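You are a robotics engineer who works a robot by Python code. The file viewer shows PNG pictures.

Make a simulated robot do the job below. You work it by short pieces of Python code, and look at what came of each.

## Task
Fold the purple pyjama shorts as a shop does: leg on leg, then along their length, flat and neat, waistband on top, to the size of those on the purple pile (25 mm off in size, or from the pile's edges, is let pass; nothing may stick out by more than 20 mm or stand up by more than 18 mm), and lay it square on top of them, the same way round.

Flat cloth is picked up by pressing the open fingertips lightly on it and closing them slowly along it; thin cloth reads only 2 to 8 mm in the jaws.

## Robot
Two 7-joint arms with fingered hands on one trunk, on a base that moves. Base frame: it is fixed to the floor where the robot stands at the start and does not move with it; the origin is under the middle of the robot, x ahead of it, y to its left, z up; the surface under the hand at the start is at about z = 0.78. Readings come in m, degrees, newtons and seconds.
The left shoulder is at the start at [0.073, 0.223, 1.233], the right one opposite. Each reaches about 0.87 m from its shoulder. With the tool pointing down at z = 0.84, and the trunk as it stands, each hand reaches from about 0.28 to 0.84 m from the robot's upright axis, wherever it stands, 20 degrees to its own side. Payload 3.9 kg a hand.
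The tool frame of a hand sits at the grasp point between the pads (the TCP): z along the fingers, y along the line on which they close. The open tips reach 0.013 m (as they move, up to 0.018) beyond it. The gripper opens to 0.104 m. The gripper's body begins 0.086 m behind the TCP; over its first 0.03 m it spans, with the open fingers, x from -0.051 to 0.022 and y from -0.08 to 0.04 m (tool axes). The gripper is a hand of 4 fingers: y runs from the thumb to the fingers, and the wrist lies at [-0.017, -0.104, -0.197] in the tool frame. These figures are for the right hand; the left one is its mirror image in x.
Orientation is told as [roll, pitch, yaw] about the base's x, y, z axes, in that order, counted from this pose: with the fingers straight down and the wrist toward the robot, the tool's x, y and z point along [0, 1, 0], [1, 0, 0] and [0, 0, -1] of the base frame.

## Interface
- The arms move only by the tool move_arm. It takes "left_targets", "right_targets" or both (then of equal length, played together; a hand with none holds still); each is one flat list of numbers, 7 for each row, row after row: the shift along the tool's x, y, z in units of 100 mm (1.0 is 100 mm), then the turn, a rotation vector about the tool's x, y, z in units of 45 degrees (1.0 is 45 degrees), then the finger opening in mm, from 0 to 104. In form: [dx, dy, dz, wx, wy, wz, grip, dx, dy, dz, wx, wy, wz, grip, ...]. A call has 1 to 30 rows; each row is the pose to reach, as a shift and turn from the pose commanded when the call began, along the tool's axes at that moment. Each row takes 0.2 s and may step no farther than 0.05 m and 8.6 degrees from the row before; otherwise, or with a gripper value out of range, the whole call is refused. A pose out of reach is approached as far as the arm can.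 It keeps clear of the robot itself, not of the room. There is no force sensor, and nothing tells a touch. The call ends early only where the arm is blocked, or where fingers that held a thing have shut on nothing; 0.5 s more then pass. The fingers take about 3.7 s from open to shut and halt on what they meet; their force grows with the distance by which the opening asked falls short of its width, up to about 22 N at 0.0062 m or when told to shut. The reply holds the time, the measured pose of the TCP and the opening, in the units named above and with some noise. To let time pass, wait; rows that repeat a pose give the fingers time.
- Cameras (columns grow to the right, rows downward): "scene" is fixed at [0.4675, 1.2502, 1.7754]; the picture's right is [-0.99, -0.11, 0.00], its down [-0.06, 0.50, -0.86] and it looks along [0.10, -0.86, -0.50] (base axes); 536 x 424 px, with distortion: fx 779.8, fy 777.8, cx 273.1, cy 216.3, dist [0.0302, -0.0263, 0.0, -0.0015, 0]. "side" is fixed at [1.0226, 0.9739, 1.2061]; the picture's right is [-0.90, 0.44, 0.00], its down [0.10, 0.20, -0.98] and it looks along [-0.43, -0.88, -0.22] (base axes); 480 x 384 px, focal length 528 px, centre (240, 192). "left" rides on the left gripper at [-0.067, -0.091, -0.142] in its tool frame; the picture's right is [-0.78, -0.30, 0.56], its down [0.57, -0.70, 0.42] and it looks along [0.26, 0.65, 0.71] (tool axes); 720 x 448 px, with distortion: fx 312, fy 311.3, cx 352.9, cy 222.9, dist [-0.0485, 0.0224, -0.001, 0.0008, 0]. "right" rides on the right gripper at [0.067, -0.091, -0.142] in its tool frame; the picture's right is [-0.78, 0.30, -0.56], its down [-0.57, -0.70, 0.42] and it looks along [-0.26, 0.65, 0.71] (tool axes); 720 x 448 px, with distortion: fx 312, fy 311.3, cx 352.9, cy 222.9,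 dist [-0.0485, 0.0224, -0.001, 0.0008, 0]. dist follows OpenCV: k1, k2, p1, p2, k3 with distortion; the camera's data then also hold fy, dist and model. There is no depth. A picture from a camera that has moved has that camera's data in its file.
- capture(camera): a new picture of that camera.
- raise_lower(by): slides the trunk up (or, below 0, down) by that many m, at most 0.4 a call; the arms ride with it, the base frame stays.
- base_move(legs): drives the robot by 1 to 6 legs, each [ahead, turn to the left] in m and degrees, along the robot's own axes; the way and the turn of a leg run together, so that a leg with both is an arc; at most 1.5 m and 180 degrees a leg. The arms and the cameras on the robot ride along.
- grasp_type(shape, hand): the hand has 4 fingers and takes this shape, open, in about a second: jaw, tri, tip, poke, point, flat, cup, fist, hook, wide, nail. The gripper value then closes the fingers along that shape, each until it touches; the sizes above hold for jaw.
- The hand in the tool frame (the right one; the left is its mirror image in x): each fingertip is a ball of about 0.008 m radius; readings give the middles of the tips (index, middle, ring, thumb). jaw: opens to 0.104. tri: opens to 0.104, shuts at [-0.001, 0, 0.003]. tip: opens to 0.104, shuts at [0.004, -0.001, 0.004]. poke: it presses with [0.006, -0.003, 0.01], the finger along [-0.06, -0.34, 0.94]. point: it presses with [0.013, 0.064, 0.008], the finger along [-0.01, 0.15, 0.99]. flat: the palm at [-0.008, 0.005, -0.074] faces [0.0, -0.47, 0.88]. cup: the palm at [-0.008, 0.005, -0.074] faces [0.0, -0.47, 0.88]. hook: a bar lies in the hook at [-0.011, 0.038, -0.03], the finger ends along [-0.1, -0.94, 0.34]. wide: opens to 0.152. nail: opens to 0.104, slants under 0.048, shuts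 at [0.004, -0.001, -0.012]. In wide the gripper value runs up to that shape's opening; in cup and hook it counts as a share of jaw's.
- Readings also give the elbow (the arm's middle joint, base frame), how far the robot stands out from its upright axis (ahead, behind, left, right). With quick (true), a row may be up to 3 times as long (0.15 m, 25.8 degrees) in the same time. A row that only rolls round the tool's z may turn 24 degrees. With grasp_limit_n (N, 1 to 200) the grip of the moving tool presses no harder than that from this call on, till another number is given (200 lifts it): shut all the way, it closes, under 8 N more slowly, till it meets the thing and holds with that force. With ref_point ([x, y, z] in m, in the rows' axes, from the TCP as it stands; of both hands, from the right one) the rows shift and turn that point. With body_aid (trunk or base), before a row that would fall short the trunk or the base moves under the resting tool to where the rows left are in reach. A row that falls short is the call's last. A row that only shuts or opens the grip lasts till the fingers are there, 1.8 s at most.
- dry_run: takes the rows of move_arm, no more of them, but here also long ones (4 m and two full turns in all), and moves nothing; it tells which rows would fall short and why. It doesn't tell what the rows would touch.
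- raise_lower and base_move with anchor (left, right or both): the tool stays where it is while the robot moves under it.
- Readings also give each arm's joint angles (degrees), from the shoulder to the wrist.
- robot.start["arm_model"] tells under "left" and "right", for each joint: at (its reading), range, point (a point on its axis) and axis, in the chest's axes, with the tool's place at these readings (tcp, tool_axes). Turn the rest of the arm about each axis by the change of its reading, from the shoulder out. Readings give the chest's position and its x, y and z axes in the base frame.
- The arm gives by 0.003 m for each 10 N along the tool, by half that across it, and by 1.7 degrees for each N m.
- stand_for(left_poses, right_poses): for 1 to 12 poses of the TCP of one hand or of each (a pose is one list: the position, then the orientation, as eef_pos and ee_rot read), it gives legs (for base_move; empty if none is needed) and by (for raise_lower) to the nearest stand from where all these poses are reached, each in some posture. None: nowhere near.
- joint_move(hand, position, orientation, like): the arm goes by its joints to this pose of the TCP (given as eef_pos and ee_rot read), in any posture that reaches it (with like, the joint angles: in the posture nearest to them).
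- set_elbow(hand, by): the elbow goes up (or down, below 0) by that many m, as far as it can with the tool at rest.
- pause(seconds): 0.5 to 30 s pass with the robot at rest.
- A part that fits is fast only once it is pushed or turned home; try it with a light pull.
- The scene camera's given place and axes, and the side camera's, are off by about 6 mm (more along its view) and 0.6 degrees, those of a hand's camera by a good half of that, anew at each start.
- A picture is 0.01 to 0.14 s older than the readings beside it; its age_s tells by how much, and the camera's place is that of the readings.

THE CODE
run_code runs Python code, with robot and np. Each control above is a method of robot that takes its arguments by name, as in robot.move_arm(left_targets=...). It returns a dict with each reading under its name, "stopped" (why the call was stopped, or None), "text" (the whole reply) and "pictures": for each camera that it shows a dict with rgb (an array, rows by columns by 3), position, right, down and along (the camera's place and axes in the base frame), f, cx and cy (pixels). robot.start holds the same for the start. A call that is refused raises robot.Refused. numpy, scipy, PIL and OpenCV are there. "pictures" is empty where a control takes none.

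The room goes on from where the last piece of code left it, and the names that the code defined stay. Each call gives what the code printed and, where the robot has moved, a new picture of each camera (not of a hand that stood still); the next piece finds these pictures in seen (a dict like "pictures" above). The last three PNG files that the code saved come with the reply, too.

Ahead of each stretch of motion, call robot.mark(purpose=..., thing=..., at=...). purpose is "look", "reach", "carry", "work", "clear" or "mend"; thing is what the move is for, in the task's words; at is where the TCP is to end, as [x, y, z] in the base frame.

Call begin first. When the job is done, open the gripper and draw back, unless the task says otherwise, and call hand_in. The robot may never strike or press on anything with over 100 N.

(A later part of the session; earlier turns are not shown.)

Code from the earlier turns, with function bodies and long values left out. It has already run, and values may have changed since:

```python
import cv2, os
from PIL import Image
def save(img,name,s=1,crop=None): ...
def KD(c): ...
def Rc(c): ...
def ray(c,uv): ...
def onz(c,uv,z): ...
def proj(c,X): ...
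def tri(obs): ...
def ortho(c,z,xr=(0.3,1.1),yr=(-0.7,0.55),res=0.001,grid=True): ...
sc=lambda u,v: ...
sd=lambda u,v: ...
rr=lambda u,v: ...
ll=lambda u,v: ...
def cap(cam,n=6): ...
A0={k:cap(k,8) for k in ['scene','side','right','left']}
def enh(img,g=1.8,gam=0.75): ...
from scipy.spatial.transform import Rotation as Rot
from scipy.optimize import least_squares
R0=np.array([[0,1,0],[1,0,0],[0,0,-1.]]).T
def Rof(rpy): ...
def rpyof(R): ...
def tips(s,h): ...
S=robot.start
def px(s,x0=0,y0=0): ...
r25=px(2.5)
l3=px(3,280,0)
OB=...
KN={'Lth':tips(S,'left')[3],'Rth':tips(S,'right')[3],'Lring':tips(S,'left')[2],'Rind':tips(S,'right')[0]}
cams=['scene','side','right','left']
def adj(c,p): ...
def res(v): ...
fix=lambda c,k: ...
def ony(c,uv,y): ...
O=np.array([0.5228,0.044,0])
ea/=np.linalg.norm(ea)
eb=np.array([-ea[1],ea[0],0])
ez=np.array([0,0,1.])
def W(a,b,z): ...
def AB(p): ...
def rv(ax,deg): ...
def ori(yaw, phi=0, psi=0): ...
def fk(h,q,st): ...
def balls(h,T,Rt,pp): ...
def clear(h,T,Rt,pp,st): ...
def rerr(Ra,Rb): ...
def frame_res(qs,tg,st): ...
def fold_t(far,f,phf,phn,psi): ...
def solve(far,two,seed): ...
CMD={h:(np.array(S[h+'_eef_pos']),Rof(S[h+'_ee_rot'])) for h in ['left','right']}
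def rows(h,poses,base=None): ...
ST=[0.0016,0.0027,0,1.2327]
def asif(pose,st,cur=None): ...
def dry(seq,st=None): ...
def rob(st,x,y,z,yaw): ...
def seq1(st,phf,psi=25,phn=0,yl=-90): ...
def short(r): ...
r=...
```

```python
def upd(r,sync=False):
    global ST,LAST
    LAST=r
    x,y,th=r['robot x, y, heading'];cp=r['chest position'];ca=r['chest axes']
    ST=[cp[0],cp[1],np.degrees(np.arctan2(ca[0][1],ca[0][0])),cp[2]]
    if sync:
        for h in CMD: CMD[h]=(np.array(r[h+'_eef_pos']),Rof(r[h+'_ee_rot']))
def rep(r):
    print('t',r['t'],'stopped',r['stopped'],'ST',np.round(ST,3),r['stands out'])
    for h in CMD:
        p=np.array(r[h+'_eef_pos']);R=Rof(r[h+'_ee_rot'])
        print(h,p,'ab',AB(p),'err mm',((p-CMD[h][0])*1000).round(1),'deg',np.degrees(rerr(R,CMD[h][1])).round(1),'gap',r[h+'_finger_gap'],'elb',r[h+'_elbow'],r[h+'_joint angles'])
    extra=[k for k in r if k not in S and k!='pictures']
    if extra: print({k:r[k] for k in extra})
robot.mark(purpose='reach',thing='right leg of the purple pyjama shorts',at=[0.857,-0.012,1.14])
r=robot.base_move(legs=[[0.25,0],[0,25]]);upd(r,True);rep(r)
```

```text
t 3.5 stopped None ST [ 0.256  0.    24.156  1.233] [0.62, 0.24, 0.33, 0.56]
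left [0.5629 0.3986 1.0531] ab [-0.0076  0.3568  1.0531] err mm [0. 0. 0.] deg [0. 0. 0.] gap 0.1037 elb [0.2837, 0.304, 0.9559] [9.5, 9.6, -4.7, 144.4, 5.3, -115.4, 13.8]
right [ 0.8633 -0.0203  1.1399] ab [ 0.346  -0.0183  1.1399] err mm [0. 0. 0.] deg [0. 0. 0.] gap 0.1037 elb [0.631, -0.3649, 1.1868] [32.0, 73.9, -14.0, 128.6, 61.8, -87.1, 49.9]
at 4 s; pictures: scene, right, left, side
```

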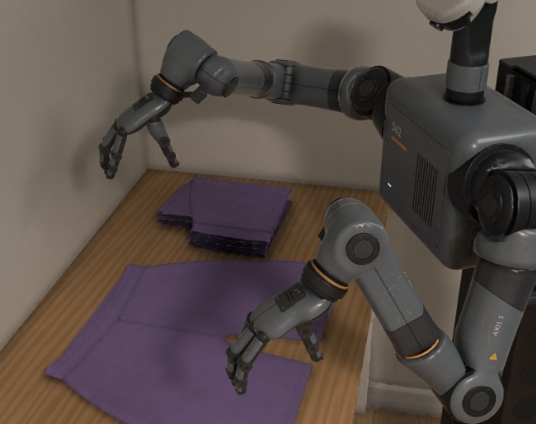

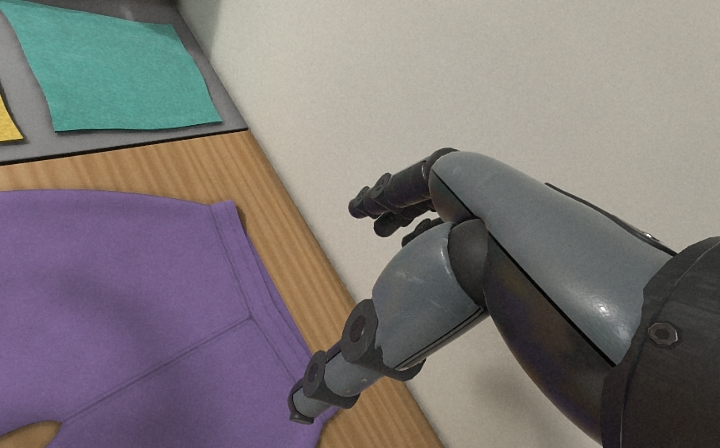

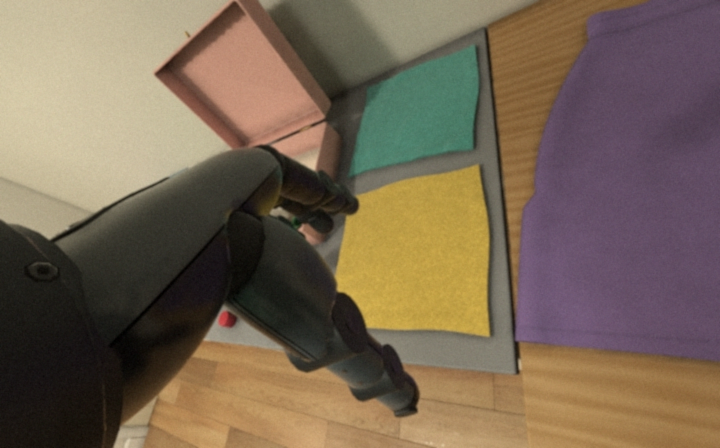

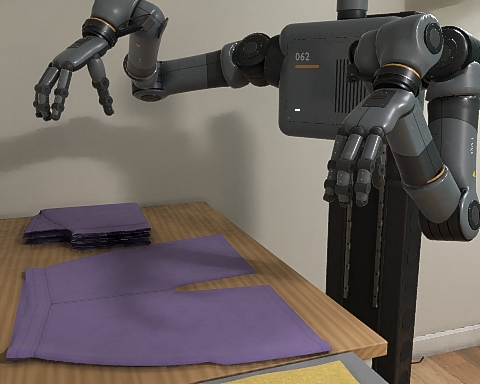

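```python
from scipy.interpolate import CubicSpline, PchipInterpolator
from scipy.spatial.transform import RotationSpline
GR={'left':104,'right':104}
def spline(h,wps,ts=None):
    ps=[CMD[h][0]]+[w[0] for w in wps];Rs=[CMD[h][1]]+[w[1] for w in wps];gs=[GR[h]]+[w[2] for w in wps]
    if ts is None:
        d=[max(np.linalg.norm(ps[i+1]-ps[i])/0.05,np.degrees(np.linalg.norm(rerr(Rs[i+1],Rs[i])))/8.6,1e-3) for i in range(len(ps)-1)]
        ts=np.r_[0,np.cumsum(d)]/np.sum(d)
    fp=PchipInterpolator(ts,np.array(ps));fg=PchipInterpolator(ts,gs)
    rvs=np.array([rerr(R,Rs[len(Rs)//2]) for R in Rs]);fr=PchipInterpolator(ts,rvs)
    return lambda u:(fp(u),Rot.from_rotvec(fr(u)).as_matrix()@Rs[len(Rs)//2],float(np.clip(fg(u),0,104)))
def ease(n,k=0.45):
    u=np.arange(1,n+1)/n;return u-k*np.sin(2*np.pi*u)/(2*np.pi)
def plan(wp,vmax=0.047,wmax=8.2,nmin=1,ts=None,k=0.35):
    F={h:spline(h,w,ts) for h,w in wp.items()}
    for n in range(nmin,90):
        seq={h:[F[h](u) for u in ease(n,k)] for h in F};ok=True
        for h,s in seq.items():
            a=[CMD[h]]+s
            for x,y in zip(a,a[1:]):
                if np.linalg.norm(x[0]-y[0])>vmax or np.degrees(np.linalg.norm(rerr(x[1],y[1])))>wmax: ok=False
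        if ok: return seq
def run(seq,show=True,**kw):
    n=len(next(iter(seq.values())))
    for i in range(0,n,30):
        r=robot.move_arm(**{h+'_targets':rows(h,s[i:i+30]) for h,s in seq.items()},**kw)
        for h,s in seq.items():
            e=s[i:i+30][-1];CMD[h]=(np.array(e[0]),e[1]);GR[h]=e[2]
        upd(r)
        if r['stopped']: break
    if show: rep(r)
    return r
dz=ST[3]-1.10
wp={'left':[(*rob(ST,.52,.15,.87+dz+.02,-15),90),(*rob(ST,.47,-.04,.86+dz,-55),70),(W(.07,-.17,.85+dz),ori(-72),55),(W(.03,-.297,.84+dz),ori(-90),42)],
'right':[(W(.42,-.12,.93+dz),ori(65,5),70),(W(.448,-.178,.84+dz),ori(90,7),42)]}
seq=plan(wp);print(len(seq['left']));print(short(dry(seq)))
```

```text
24
[('every', '')]
at 4 s; pictures: scene, side
```

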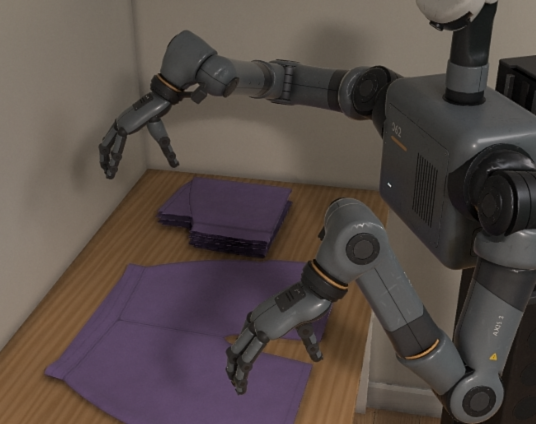

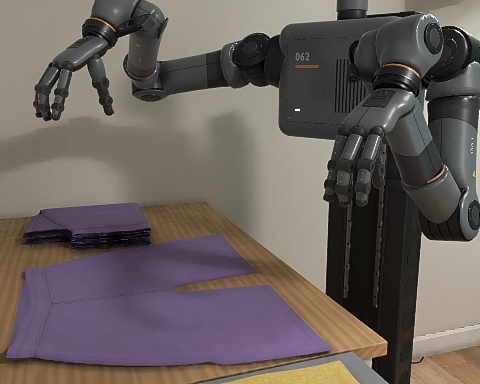

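```python
A1={k:cap(k,4) for k in ['right','left','scene','side']};S1=LAST
robot.mark(purpose='reach',thing='right leg of the purple pyjama shorts',at=W(.448,-.178,.84+dz).tolist())
r=run(seq);print(r['left_fingertips'],r['right_fingertips'])
A2={k:cap(k,4) for k in ['right','left','scene','side']};S2=r
```

```text
t 8.8 stopped None ST [ 0.256 -0.001 24.186  1.233] [0.61, 0.24, 0.3, 0.59]
left [ 0.5137 -0.2553  0.9728] ab [ 0.0309 -0.2978  0.9728] err mm [ 0.8 -1.   0.1] deg [0.3 0.2 0.1] gap 0.0414 elb [0.5201, 0.1969, 1.1522] [76.9, -12.6, -79.8, 99.7, 68.8, -57.6, 3.8]
right [ 0.9431 -0.1934  0.9722] ab [ 0.4482 -0.1792  0.9722] err mm [ 0.1 -1.2 -0.5] deg [-0.1  0.2  0.2] gap 0.0428 elb [0.584, -0.386, 1.131] [11.7, 67.2, 1.2, 91.6, 94.0, -75.9, -56.4]
{"left joints allow a turn about the tool's z of": [10.0, -10.0], "right joints allow a turn about the tool's z of": [100.0, -20.0]}
[[-0.0091, 0.0287, 0.0035], [0.0109, 0.0281, 0.0038], [0.0329, 0.0289, 0.0], [0.0004, -0.0288, 0.0024]] [[0.0089, 0.0288, 0.0041], [-0.0106, 0.029, 0.0034], [-0.032, 0.0297, 0.0001], [0.0001, -0.0296, 0.0026]]
at 9 s; pictures: scene, right, left, side
```

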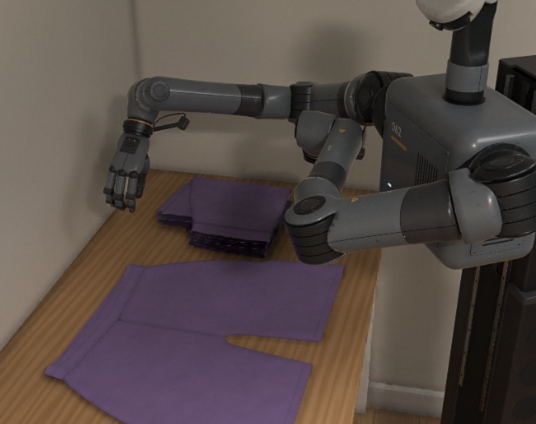

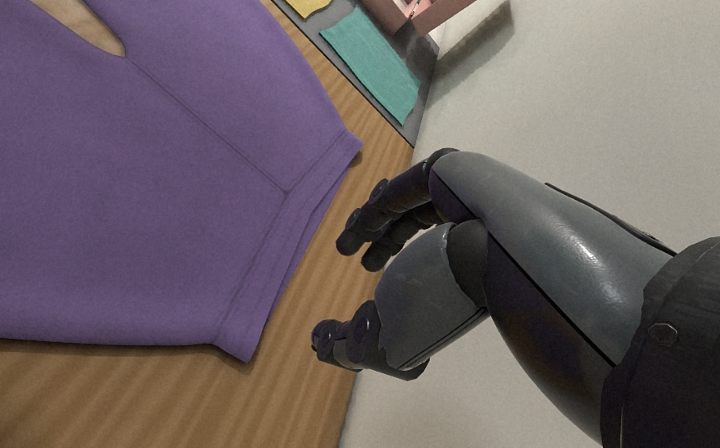

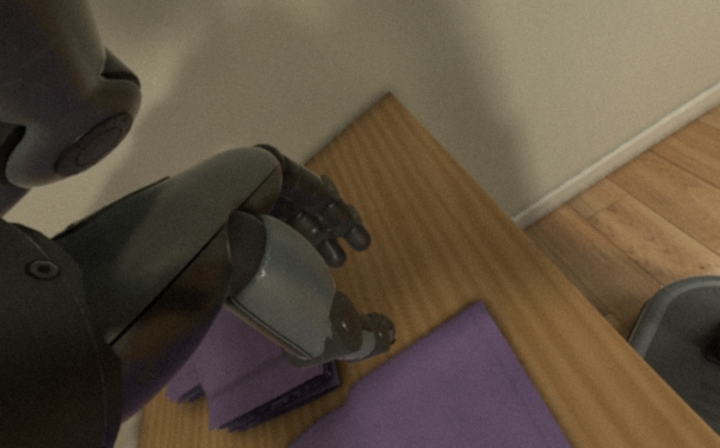

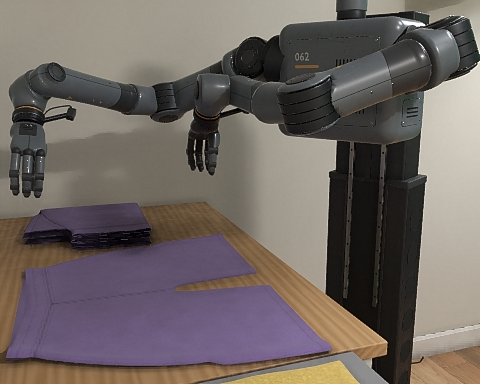

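```python
robot.mark(purpose='reach',thing='right leg of the purple pyjama shorts',at=W(.448,-.178,.84).tolist())
r=robot.raise_lower(by=-0.133);upd(r,True);rep(r)
A3={k:cap(k,5) for k in ['right','left','scene','side']};S3=r
save(enh(A3['right']['rgb'],1.5),'a.png',2)
save(enh(A3['left']['rgb'],1.7),'b.png',2)
save(enh(A2['right']['rgb'],1.5),'c.png',2)
```

```text
t 10.9 stopped None ST [ 0.256 -0.    24.186  1.1  ] [0.61, 0.24, 0.3, 0.59]
left [ 0.5139 -0.2547  0.8408] ab [ 0.0311 -0.2972  0.8408] err mm [0. 0. 0.] deg [0. 0. 0.] gap 0.0414 elb [0.52, 0.1969, 1.0179] [76.7, -12.5, -79.6, 99.8, 68.7, -57.7, 3.8]
right [ 0.9429 -0.1924  0.84  ] ab [ 0.4479 -0.1782  0.84  ] err mm [0. 0. 0.] deg [0. 0. 0.] gap 0.0428 elb [0.584, -0.387, 0.9998] [11.7, 67.6, 0.9, 91.7, 94.3, -75.5, -56.3]
at 11 s; pictures: scene, right, left, side, a.png, b.png, c.png
```

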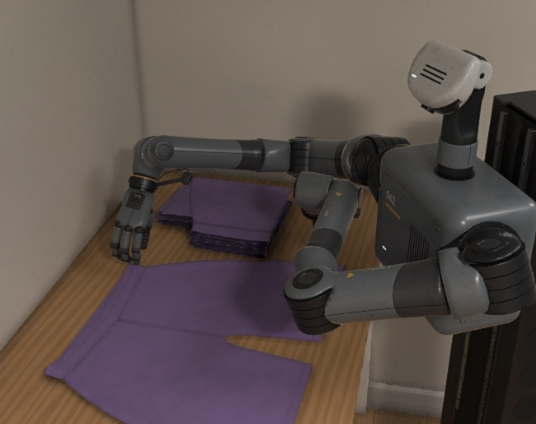

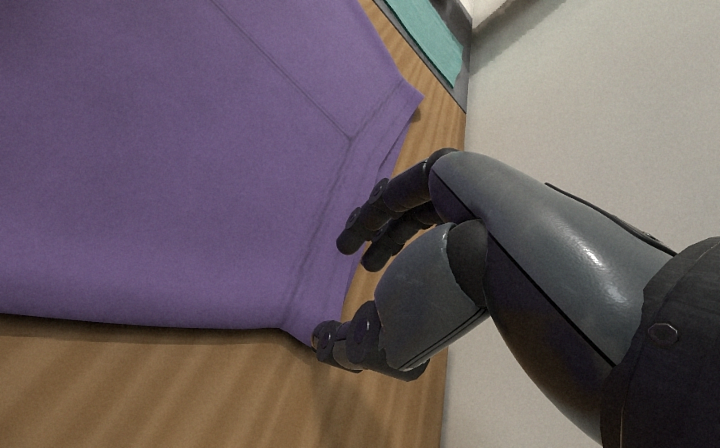

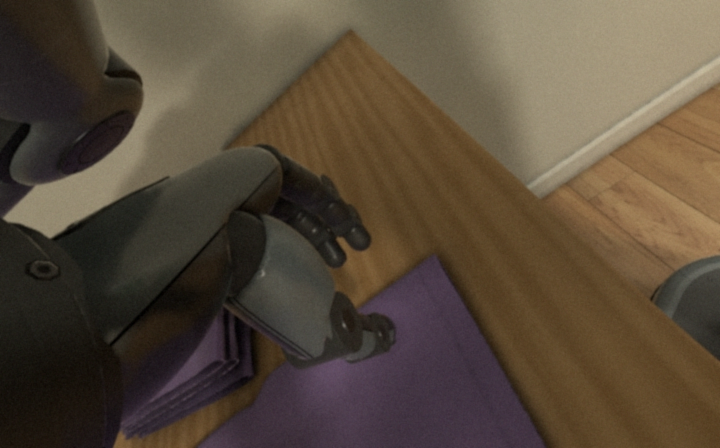

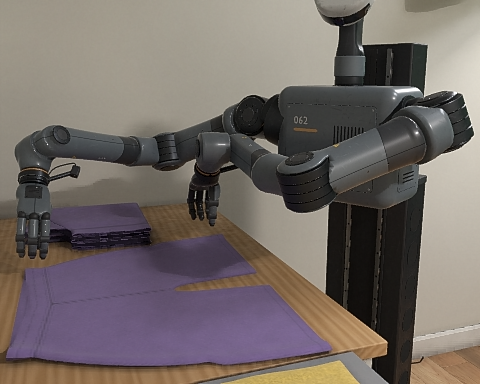

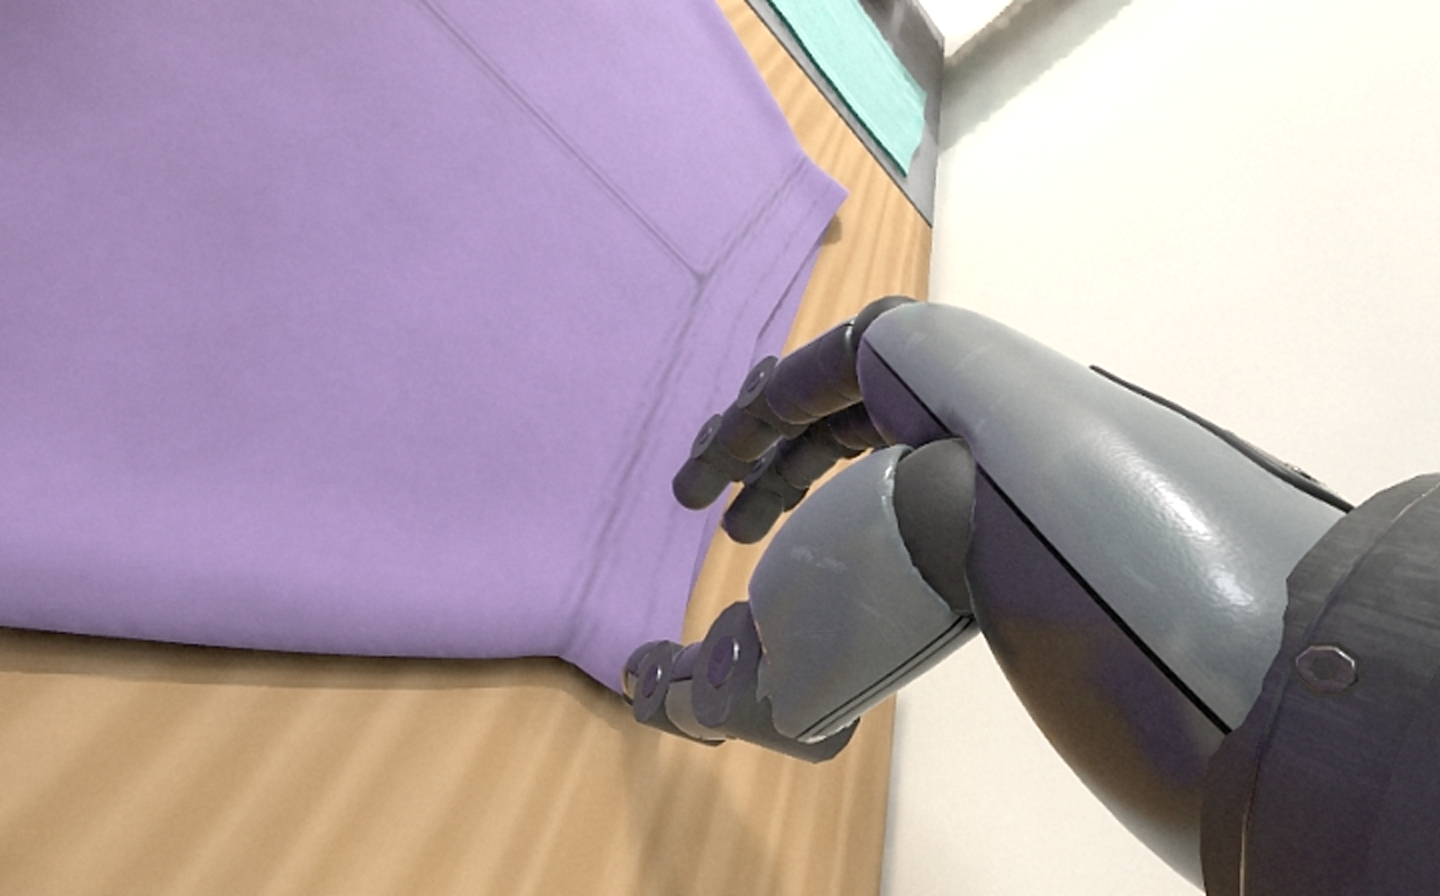

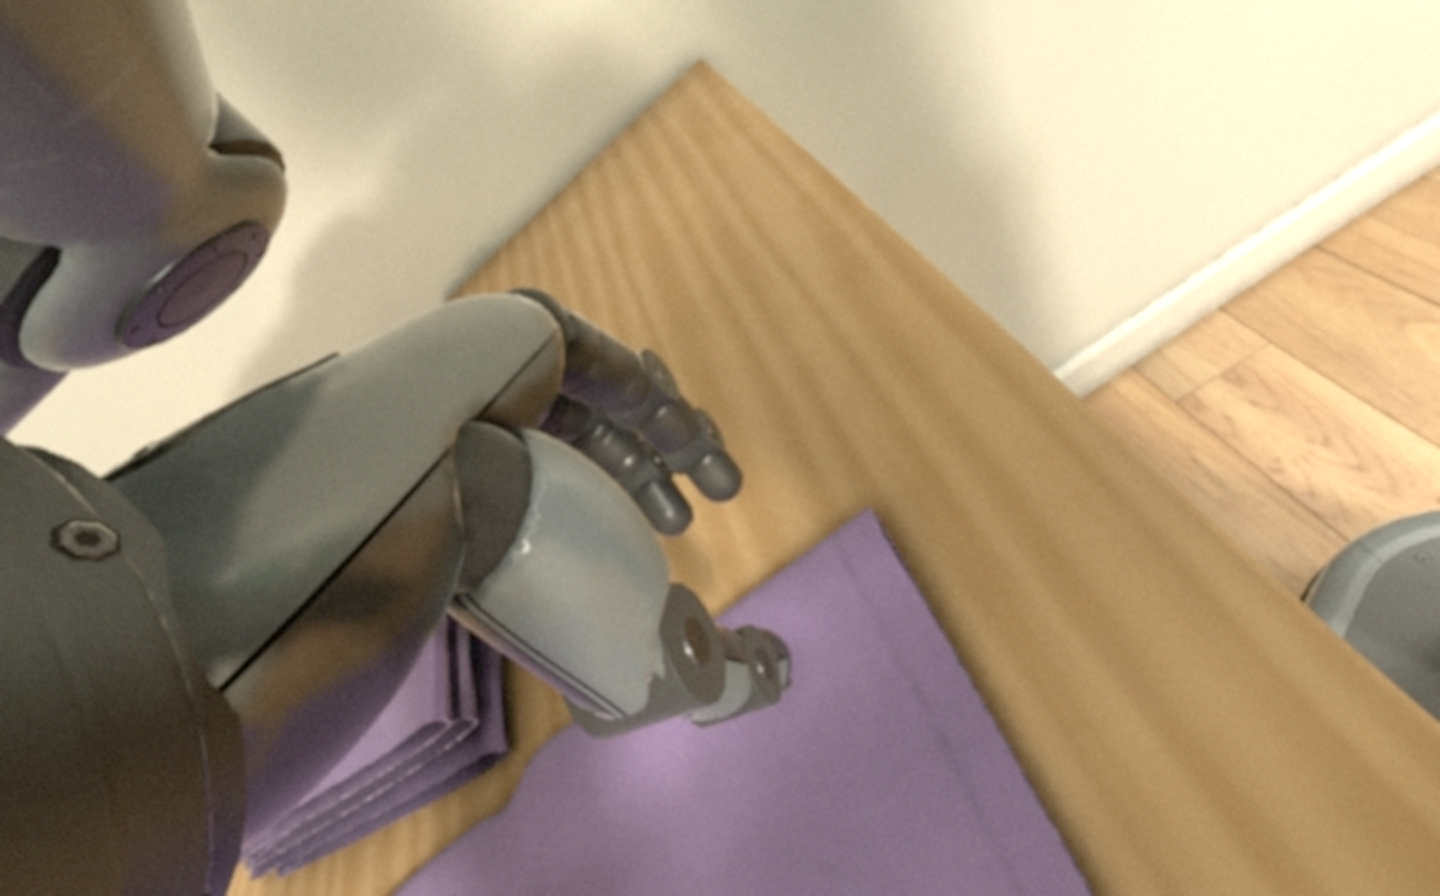

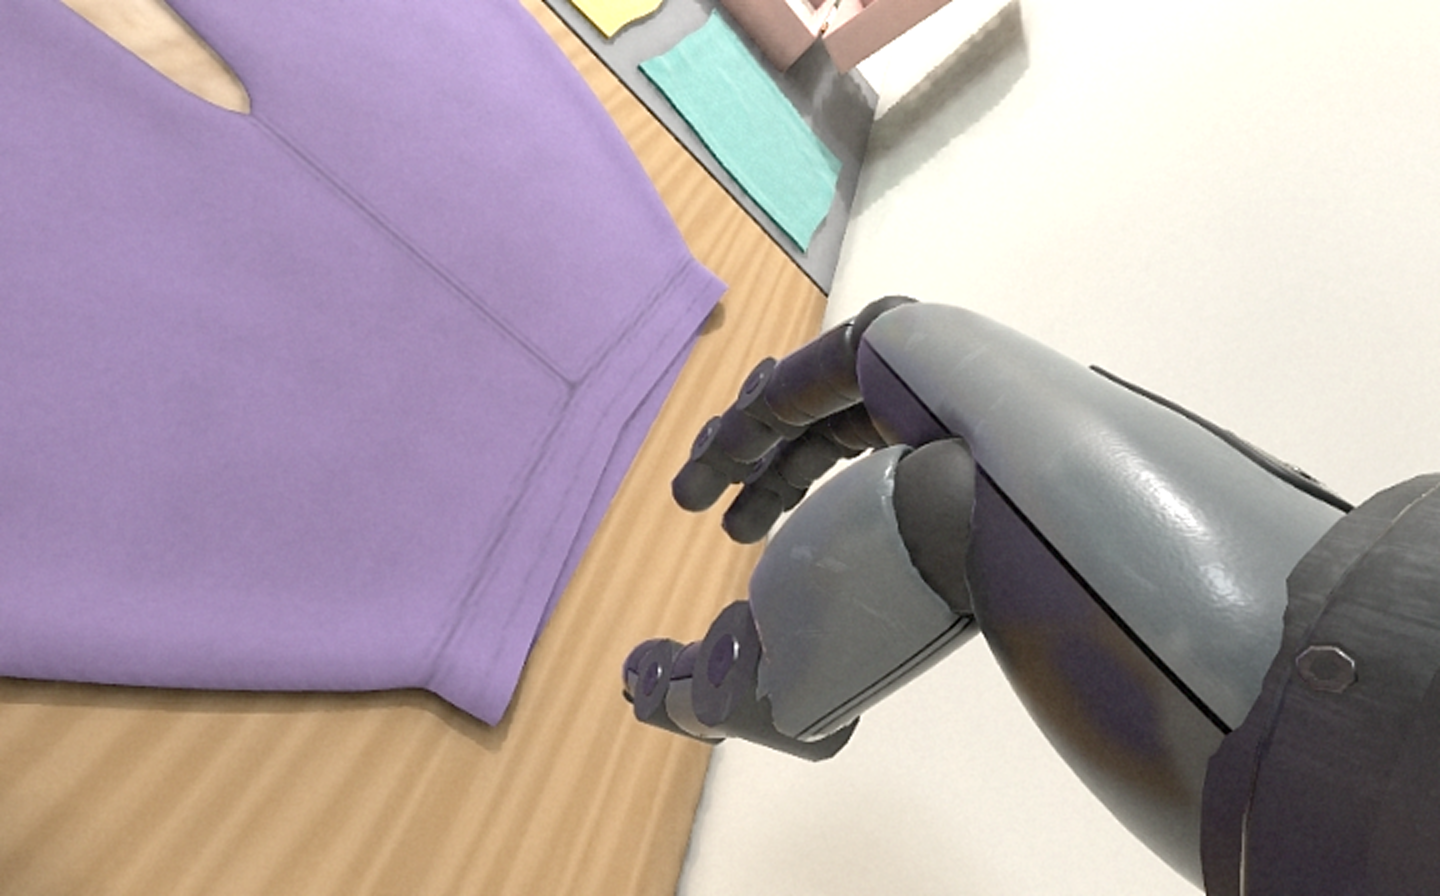

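```python
p2=px(2);p1=lambda u,v:(u,v)
V={}
for i,A in enumerate([A0,A1,A2,A3]):
    for k in cams: V[(k,i)]=A[k]
OB2={n:{(k,0):uv for k,uv in o_.items()} for n,o_ in OB.items()}
def add(n,k,i,uv): OB2.setdefault(n,{})[(k,i)]=uv
add('crotch','right',2,p2(250,113));add('seamtop','right',2,p2(572,388));add('seamtop','right',3,p2(702,278))
add('wL','right',2,p2(728,287));add('wL','right',3,p2(848,193));add('wR','right',2,p2(498,726))
add('wR2','right',2,p2(425,688));add('wR2','right',3,p2(558,656));add('wR2','right',0,r25(735,417))
add('hRo','left',2,(481,301));add('hRo','left',3,p2(872,508));add('tabR','left',2,(390,92));add('tabR','left',3,p2(702,58))
add('seamtop','right',1,(251,317));add('wL','right',1,(233,200));add('hLo','left',1,(516,342));add('crotch','right',1,(61,423))
add('tabFL','right',1,(248,129));add('tabFL','right',2,p2(826,294));add('tabFL','right',3,p2(932,228));add('tabFL','left',0,l3(108,331));add('tabFL','left',1,(487,28))
add('pileWn','left',3,p2(447,722));add('pileWn0','left',3,p2(507,752));add('pileWf','left',2,(209,428));add('pileWn0','left',2,(340,385))
names=list(OB2);hv=[(k,i) for k in('right','left') for i in range(4)]
SS=[S,S1,S2,S3]
tipobs=[('right',0,p2(697,486)),('right',1,p2(746,517)),('left',0,p2(717,477)),('left',1,p2(669,510))]
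def camsof(v):
    C={}
    for (k,i),c in V.items():
        j=cams.index(k)
        if j<2 and i>0: continue
        c=adj(c,v[6*j:6*j+6])
        if j>=2:
            n=hv.index((k,min(i,2)));c=adj(c,v[24+6*n:30+6*n])
        C[(k,i)]=c
    return C
def res(v):
    r=[];C=camsof(v)
    for i,k in enumerate(cams):
        s=np.array([.005,.005,.009,.008,.008,.008]) if i<2 else np.array([.003,.003,.004,.006,.006,.006])
        r+=list(v[6*i:6*i+6]/s)
    r+=list((v[24:72].reshape(8,6)/[.002,.002,.002,.003,.003,.003]).ravel())
    X=v[72:].reshape(-1,3)
    for n,x in zip(names,X):
        for k,uv in OB2[n].items(): r+=list((proj(C[k],x)[0]-uv)/(0.8 if n[0]!='p' else 1.3))
        if n in KN: r+=list((x-KN[n])/0.003)
    for h,j,uv in tipobs:
        i=cams.index(h);r+=list((proj(adj(A3[h],v[6*i:6*i+6]),tips(S3,h)[j])[0]-uv)/1.5)
    z=[X[names.index(n)][2] for n in ['crotch','seamtop','hRi','hLi']]
    r+=list((np.array(z)-np.mean(z))/0.001)
    for n in('tabR','tabFL'): r.append((X[names.index(n)][2]+0.003-np.mean(z))/0.0015)
    return np.array(r)
X0=np.array([tri([(V[k],uv) for k,uv in OB2[n].items()])[0] for n in names])
o=least_squares(res,np.r_[np.zeros(72),X0.ravel()],loss='soft_l1',max_nfev=25)
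CP={k:o.x[6*i:6*i+6] for i,k in enumerate(cams)}
for k in cams: print(k,CP[k][:3],np.degrees(CP[k][3:]))
C=camsof(o.x)
for k in hv: print(k,(C[k]['position']-fix(V[k],k[0])['position'])*1000)
PT=dict(zip(names,o.x[72:].reshape(-1,3)))
for n in names: print(n,PT[n],AB(PT[n]),max(np.abs(proj(C[k],PT[n])[0]-uv).max() for k,uv in OB2[n].items()).round(1))
def orthoAB(c,z,ar,br,res=0.0005,g=1.5,step=0.02):
    as_=np.arange(ar[1],ar[0],-res);bs=np.arange(br[1],br[0],-res)
    Aa,Bb=np.meshgrid(as_,bs,indexing='ij')
    X=O+Aa[...,None]*ea+Bb[...,None]*eb+z*ez
    uv=proj(c,X).reshape(*Aa.shape,2).astype(np.float32)
    im=enh(cv2.remap(c['rgb'],uv[...,0],uv[...,1],cv2.INTER_CUBIC),g,.9);ov=im.copy()
    T=[]
    for x in np.arange(np.ceil(ar[0]/step)*step,ar[1],step):
        r=int(round((ar[1]-x)/res));cv2.line(ov,(0,r),(im.shape[1],r),(255,255,255),1);T.append(('%.2f'%x,(0,r)))
    for y in np.arange(np.ceil(br[0]/step)*step,br[1],step):
        r=int(round((br[1]-y)/res));cv2.line(ov,(r,0),(r,im.shape[0]),(255,255,255),1);T.append(('%.2f'%y,(r-15,12)))
    im=cv2.addWeighted(ov,.2,im,.8,0)
    for t_,p_ in T: cv2.putText(im,t_,p_,0,.36,(255,255,0),1)
    return im
Image.fromarray(np.hstack([orthoAB(fix(A2['right'],'right'),.783,(.3,.54),(-.3,-.06)),orthoAB(fix(A3['right'],'right'),.783,(.3,.54),(-.3,-.06))])).save('a.png')
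Image.fromarray(np.hstack([orthoAB(fix(A2['left'],'left'),.783,(-.06,.18),(-.4,-.16)),orthoAB(fix(A3['left'],'left'),.783,(-.06,.18),(-.4,-.16))])).save('b.png')
```

```text
scene [-0.0007 -0.0045  0.0025] [-0.4864  0.1757 -0.0427]
side [-0.0023 -0.005   0.0013] [ 0.0479  0.2749 -0.0146]
right [ 0.0016 -0.0015  0.0001] [0.1728 0.2226 0.137 ]
left [-0.0029  0.0018  0.0012] [0.1674 0.0777 0.1653]
('right', 0) [-2.6234 -0.5504  0.7021]
('right', 1) [-0.3465 -0.2818 -1.2959]
('right', 2) [-0.1386  0.7708 -0.409 ]
('right', 3) [-0.137   0.7708 -0.4096]
('left', 0) [-0.5237 -0.0811 -1.538 ]
('left', 1) [0.1782 0.285  0.0376]
('left', 2) [ 5.3619 -0.5379  2.7785]
('left', 3) [ 5.3609 -0.5226  2.7832]
crotch [0.7113 0.0195 0.7831] [0.1901 0.0009 0.7831] 1.2
seamtop [ 0.9397 -0.0123  0.7848] [ 0.4207 -0.0001  0.7848] 1.0
wR [ 0.974  -0.2187  0.789 ] [ 0.4823 -0.2001  0.789 ] 1.4
wL [1.0266 0.1708 0.7958] [0.4823 0.1929 0.7958] 2.8
hRi [0.5186 0.0101 0.7831] [ 0.0003 -0.0341  0.7831] 0.4
hLi [0.5289 0.0787 0.7826] [0.0014 0.0352 0.7826] 1.6
hRo [ 0.4793 -0.2689  0.7867] [-0.0014 -0.3159  0.7867] 1.1
hLo [0.5669 0.3587 0.7857] [0.0017 0.3178 0.7857] 0.6
pileWn [ 0.662  -0.2945  0.8196] [ 0.1832 -0.3169  0.8196] 1.7
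pileWf [ 0.8519 -0.328   0.8226] [ 0.3758 -0.3248  0.8226] 1.4
pileWn0 [ 0.6686 -0.2876  0.7839] [ 0.1888 -0.3091  0.7839] 1.0
pileFn [ 0.6301 -0.5585  0.8258] [ 0.1868 -0.5828  0.8258] 0.6
pileFf [ 0.9004 -0.6028  0.824 ] [ 0.4606 -0.5906  0.824 ] 0.1
pileH [ 0.958  -0.4318  0.8112] [ 0.4949 -0.4135  0.8112] 0.0
tabR [ 0.3651 -0.6559  0.7803] [-0.0629 -0.7147  0.7803] 0.6
Lth [0.3836 0.2383 1.0519] [-0.1639  0.1739  1.0519] 0.3
Rth [ 0.4843 -0.2672  1.1397] [ 0.0034 -0.3136  1.1397] 0.5
Lring [0.5043 0.2726 1.0534] [-0.0489  0.2241  1.0534] 0.2
Rind [ 0.6044 -0.2573  1.1384] [ 0.1211 -0.2877  1.1384] 0.4
wR2 [ 0.9343 -0.2137  0.7859] [ 0.4422 -0.2004  0.7859] 0.9
tabFL [1.1598 0.3058 0.7795] [0.5963 0.3445 0.7795] 1.2
at 11 s; pictures: a.png, b.png
```

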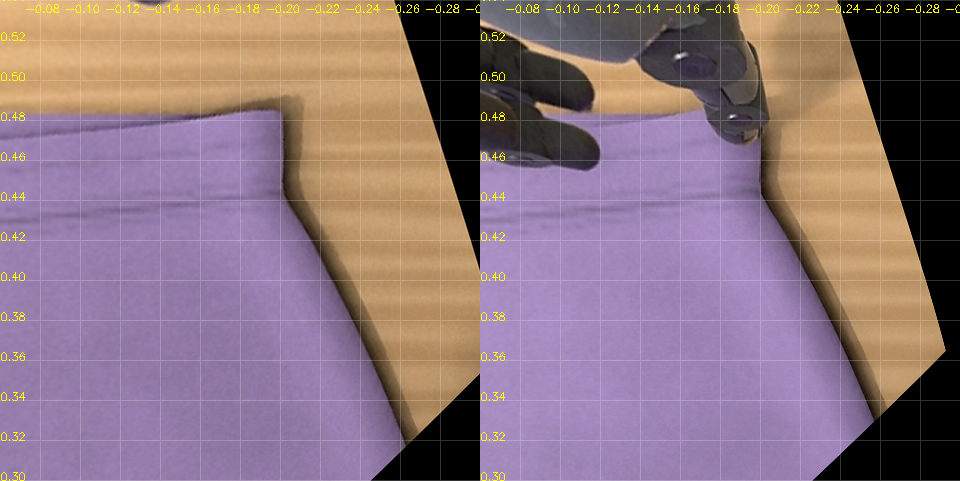

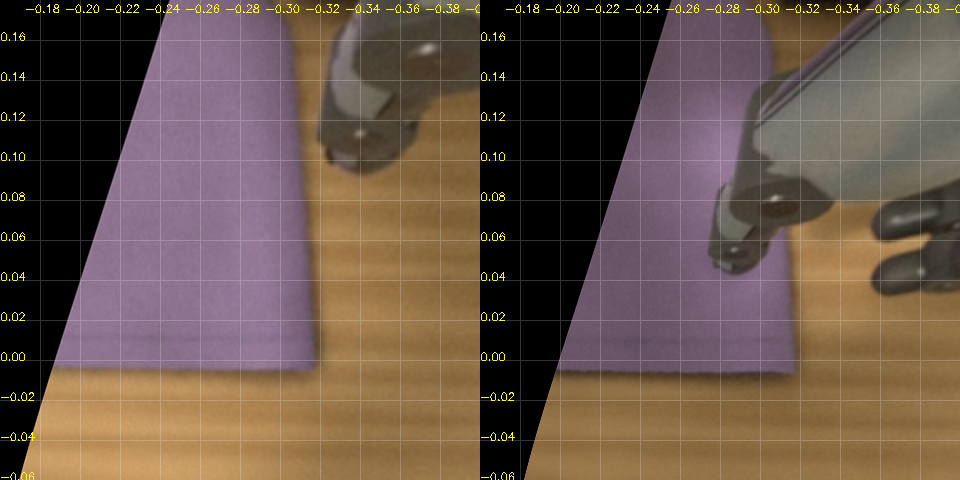

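```python
def meas(n=5):
    # readings at rest
    return LAST
tR=(W(.452,-.182,.7925),ori(90,6,-3),42);tL=(W(.024,-.298,.790),ori(-90,0,-1),42)
robot.mark(purpose='reach',thing='right leg of the purple pyjama shorts',at=tR[0].tolist())
def lin(tg,fr):
    seq={}
    for h,(p,R,g) in tg.items():
        p0,Rb=CMD[h];w=rerr(R,Rb)
        seq[h]=[(p0+(p-p0)*f,Rot.from_rotvec(w*f).as_matrix()@Rb,GR[h]+(g-GR[h])*f) for f in fr]
    return seq
r=run(lin({'left':tL,'right':tR},[.25,.55,.78,.92,1]));print(r['left_fingertips'],r['right_fingertips'])
print(tips(r,'left'),tips(r,'right'))
```

```text
t 12.4 stopped None ST [ 0.255  0.001 24.186  1.099] [0.61, 0.24, 0.3, 0.6]
left [ 0.5064 -0.2552  0.7927] ab [ 0.0237 -0.2987  0.7927] err mm [-0.4 -0.7  2.7] deg [-0.1 -0.3 -0. ] gap 0.0418 elb [0.5309, 0.1881, 1.0619] [88.2, -12.2, -89.6, 98.1, 72.0, -42.2, 9.7]
right [ 0.9464 -0.196   0.7967] ab [ 0.4518 -0.1813  0.7967] err mm [-0.1  0.7  4.2] deg [-0.2 -0.2  0.1] gap 0.0432 elb [0.5819, -0.3791, 0.98] [11.3, 63.5, -0.4, 86.3, 94.7, -73.2, -62.2]
{"left joints allow a turn about the tool's z of": [0.0, -10.0], "right joints allow a turn about the tool's z of": [90.0, -130.0]}
[[-0.0091, 0.0276, 0.0044], [0.0109, 0.0281, 0.0038], [0.0329, 0.0289, 0.0], [0.0011, -0.0304, 0.003]] [[0.0089, 0.0288, 0.0041], [-0.0106, 0.029, 0.0034], [-0.032, 0.0297, 0.0001], [0.0001, -0.0296, 0.0026]]
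[[ 0.4937 -0.2813  0.7878]
 [ 0.5135 -0.2844  0.7885]
 [ 0.5351 -0.2882  0.7924]
 [ 0.5116 -0.2252  0.7902]] [[ 0.9419 -0.1661  0.7931]
 [ 0.9611 -0.1686  0.7959]
 [ 0.9818 -0.171   0.8015]
 [ 0.9427 -0.2252  0.7927]]
at 12 s; pictures: scene, right, left, side
```

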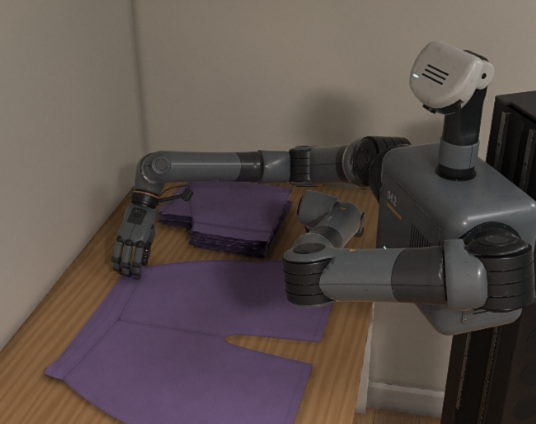

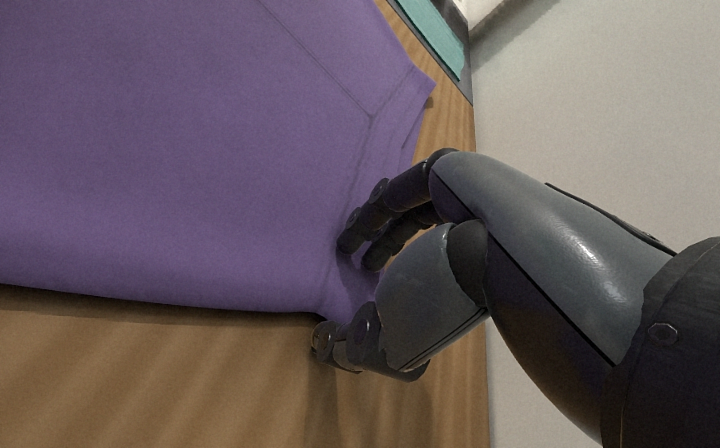

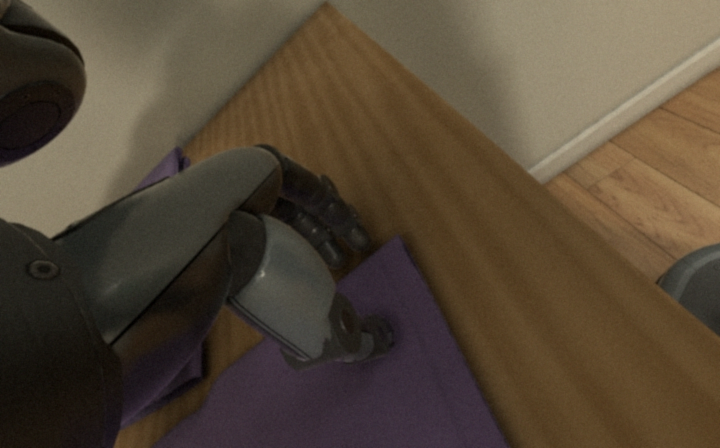

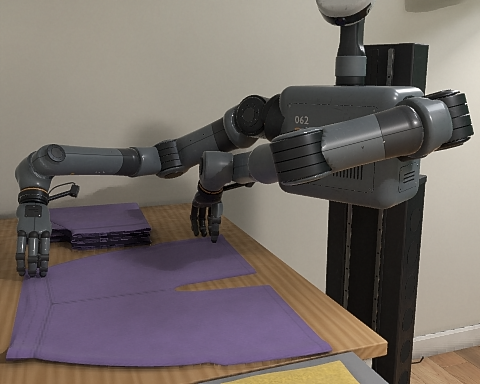

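```python
def tcp_from_cam(c,h):
    sg=1 if h=='right' else -1
    c0=A0[h];Rt0=Rof(S[h+'_ee_rot']);p0=np.array(S[h+'_eef_pos'])
    M=Rc(c).T@Rc(c0);return c['position']+M@(p0-c0['position'])
A4={k:cap(k,5) for k in ['right','left','scene','side']}
for h in CMD: print(h,tcp_from_cam(A4[h],h),CMD[h][0])
save(enh(A4['right']['rgb'],2.2),'a.png',5,(260,200,440,390))
save(enh(A4['left']['rgb'],3),'b.png',5,(270,190,450,380))
save(enh(A4['side']['rgb'],1.5),'c.png',5,(0,200,250,310))
```

```text
left [ 0.5058 -0.255   0.7927] [ 0.5068 -0.2545  0.79  ]
right [ 0.9467 -0.1969  0.7966] [ 0.9465 -0.1967  0.7925]
at 12 s; pictures: a.png, b.png, c.png
```

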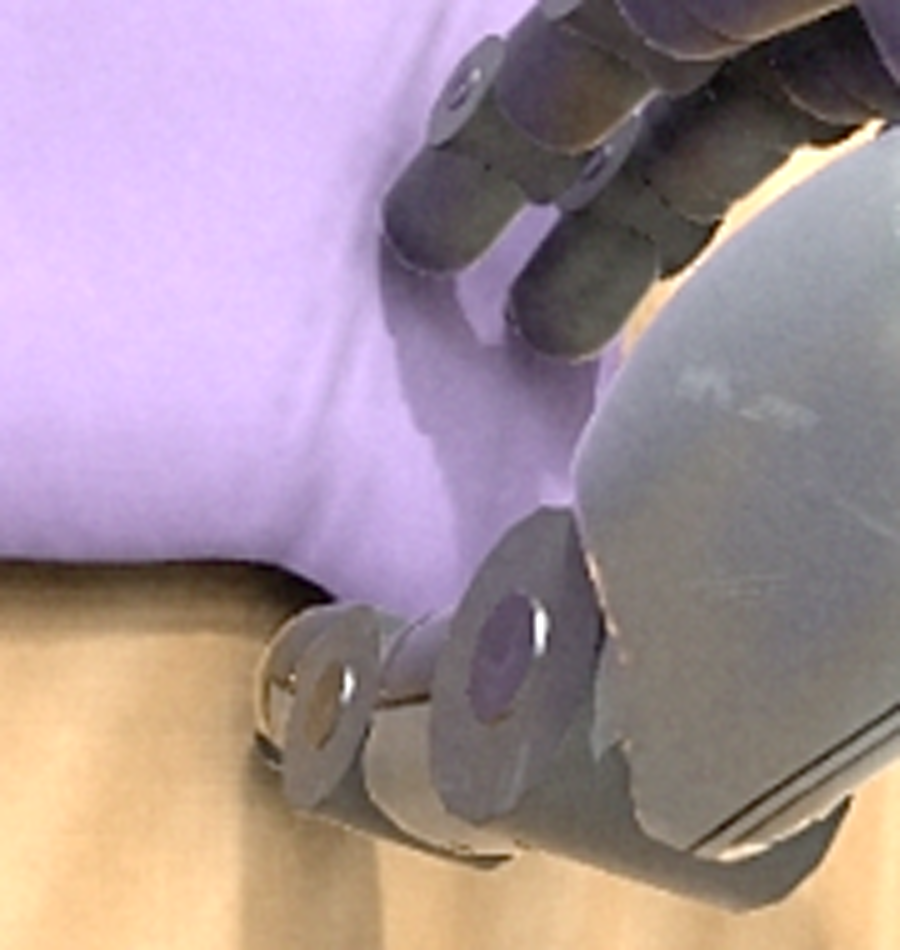

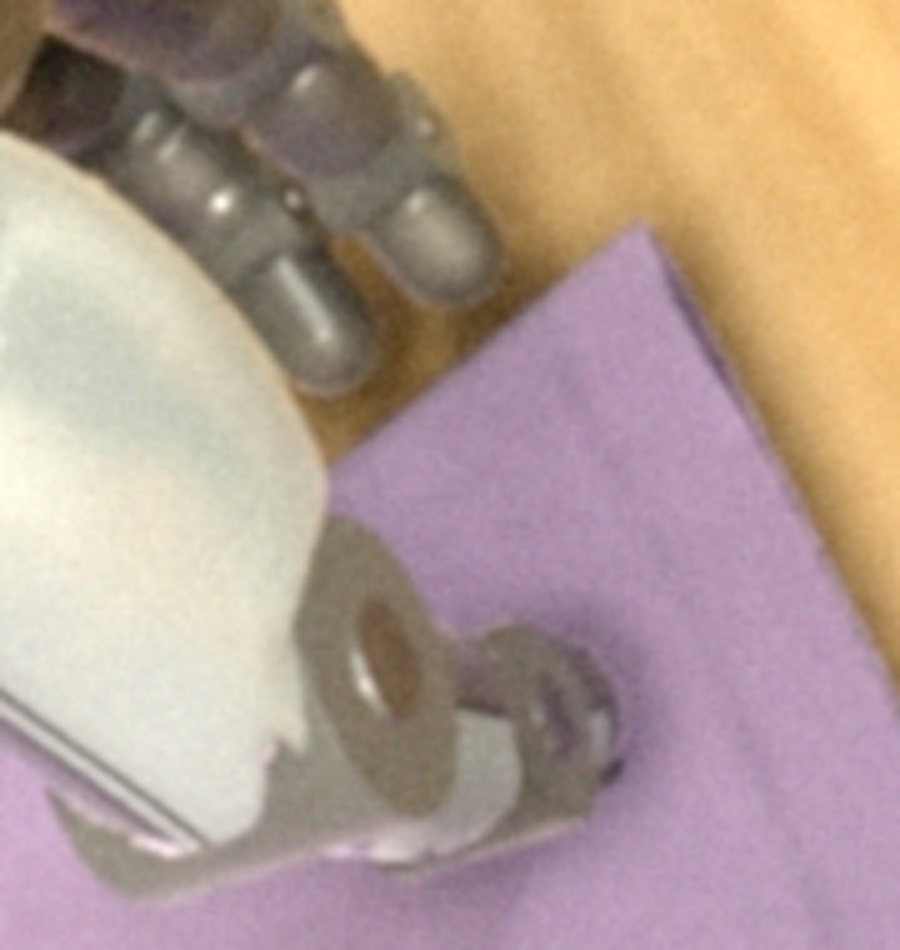

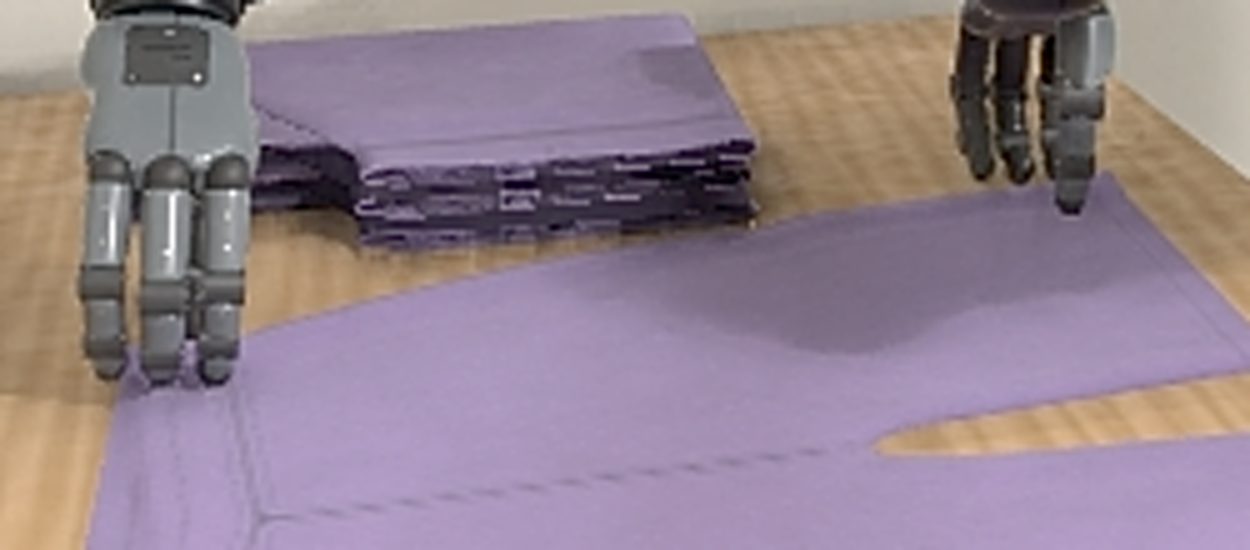

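```python
robot.mark(purpose='reach',thing='right leg of the purple pyjama shorts',at=(CMD['right'][0]+[0,0,.002]).tolist())
gs=[37,32,27,22,17,12,6,0,0,0]
up={'left':.0007,'right':.002}
seq={h:[(CMD[h][0]+ez*up[h],CMD[h][1],g) for g in gs] for h in CMD}
r=run(seq);print(r['left_fingertips'],r['right_fingertips'])
def closeups(n=3):
    A={k:cap(k,n) for k in ['right','left','scene','side']}
    im=np.hstack([cv2.resize(enh(A['right']['rgb'],2.2)[170:420,200:450],None,fx=3,fy=3,interpolation=cv2.INTER_CUBIC),cv2.resize(enh(A['left']['rgb'],2.6)[170:420,270:520],None,fx=3,fy=3,interpolation=cv2.INTER_CUBIC)])
    Image.fromarray(im).save('a.png');return A
A5=closeups()
save(enh(A5['side']['rgb'],1.5),'c.png',5,(0,200,250,310))
```

```text
t 15.5 stopped None ST [ 0.255  0.001 24.192  1.101] [0.6, 0.24, 0.3, 0.61]
left [ 0.5061 -0.2552  0.792 ] ab [ 0.0234 -0.2988  0.792 ] err mm [-0.7 -0.7  1.3] deg [-0.3 -0.2 -0. ] gap 0.0079 elb [0.531, 0.187, 1.066] [88.9, -12.2, -90.1, 98.0, 72.3, -41.1, 9.9]
right [ 0.9462 -0.1958  0.7963] ab [ 0.4516 -0.1811  0.7963] err mm [-0.3  0.9  1.8] deg [ 0.5 -0.2 -0. ] gap 0.0094 elb [0.5812, -0.3791, 0.9801] [10.9, 63.3, 0.0, 86.2, 95.0, -73.0, -62.6]
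{"left joints allow a turn about the tool's z of": [0.0, -10.0], "right joints allow a turn about the tool's z of": [100.0, -130.0]}
[[-0.0074, 0.0108, 0.0025], [0.0121, 0.013, 0.0029], [0.0298, 0.0082, 0.0004], [-0.0002, -0.0033, 0.0002]] [[0.008, 0.0124, 0.0039], [-0.0116, 0.0125, 0.0026], [-0.0298, 0.0081, 0.0002], [0.0006, -0.003, 0.0]]
at 15 s; pictures: scene, right, left, side, a.png, c.png
```

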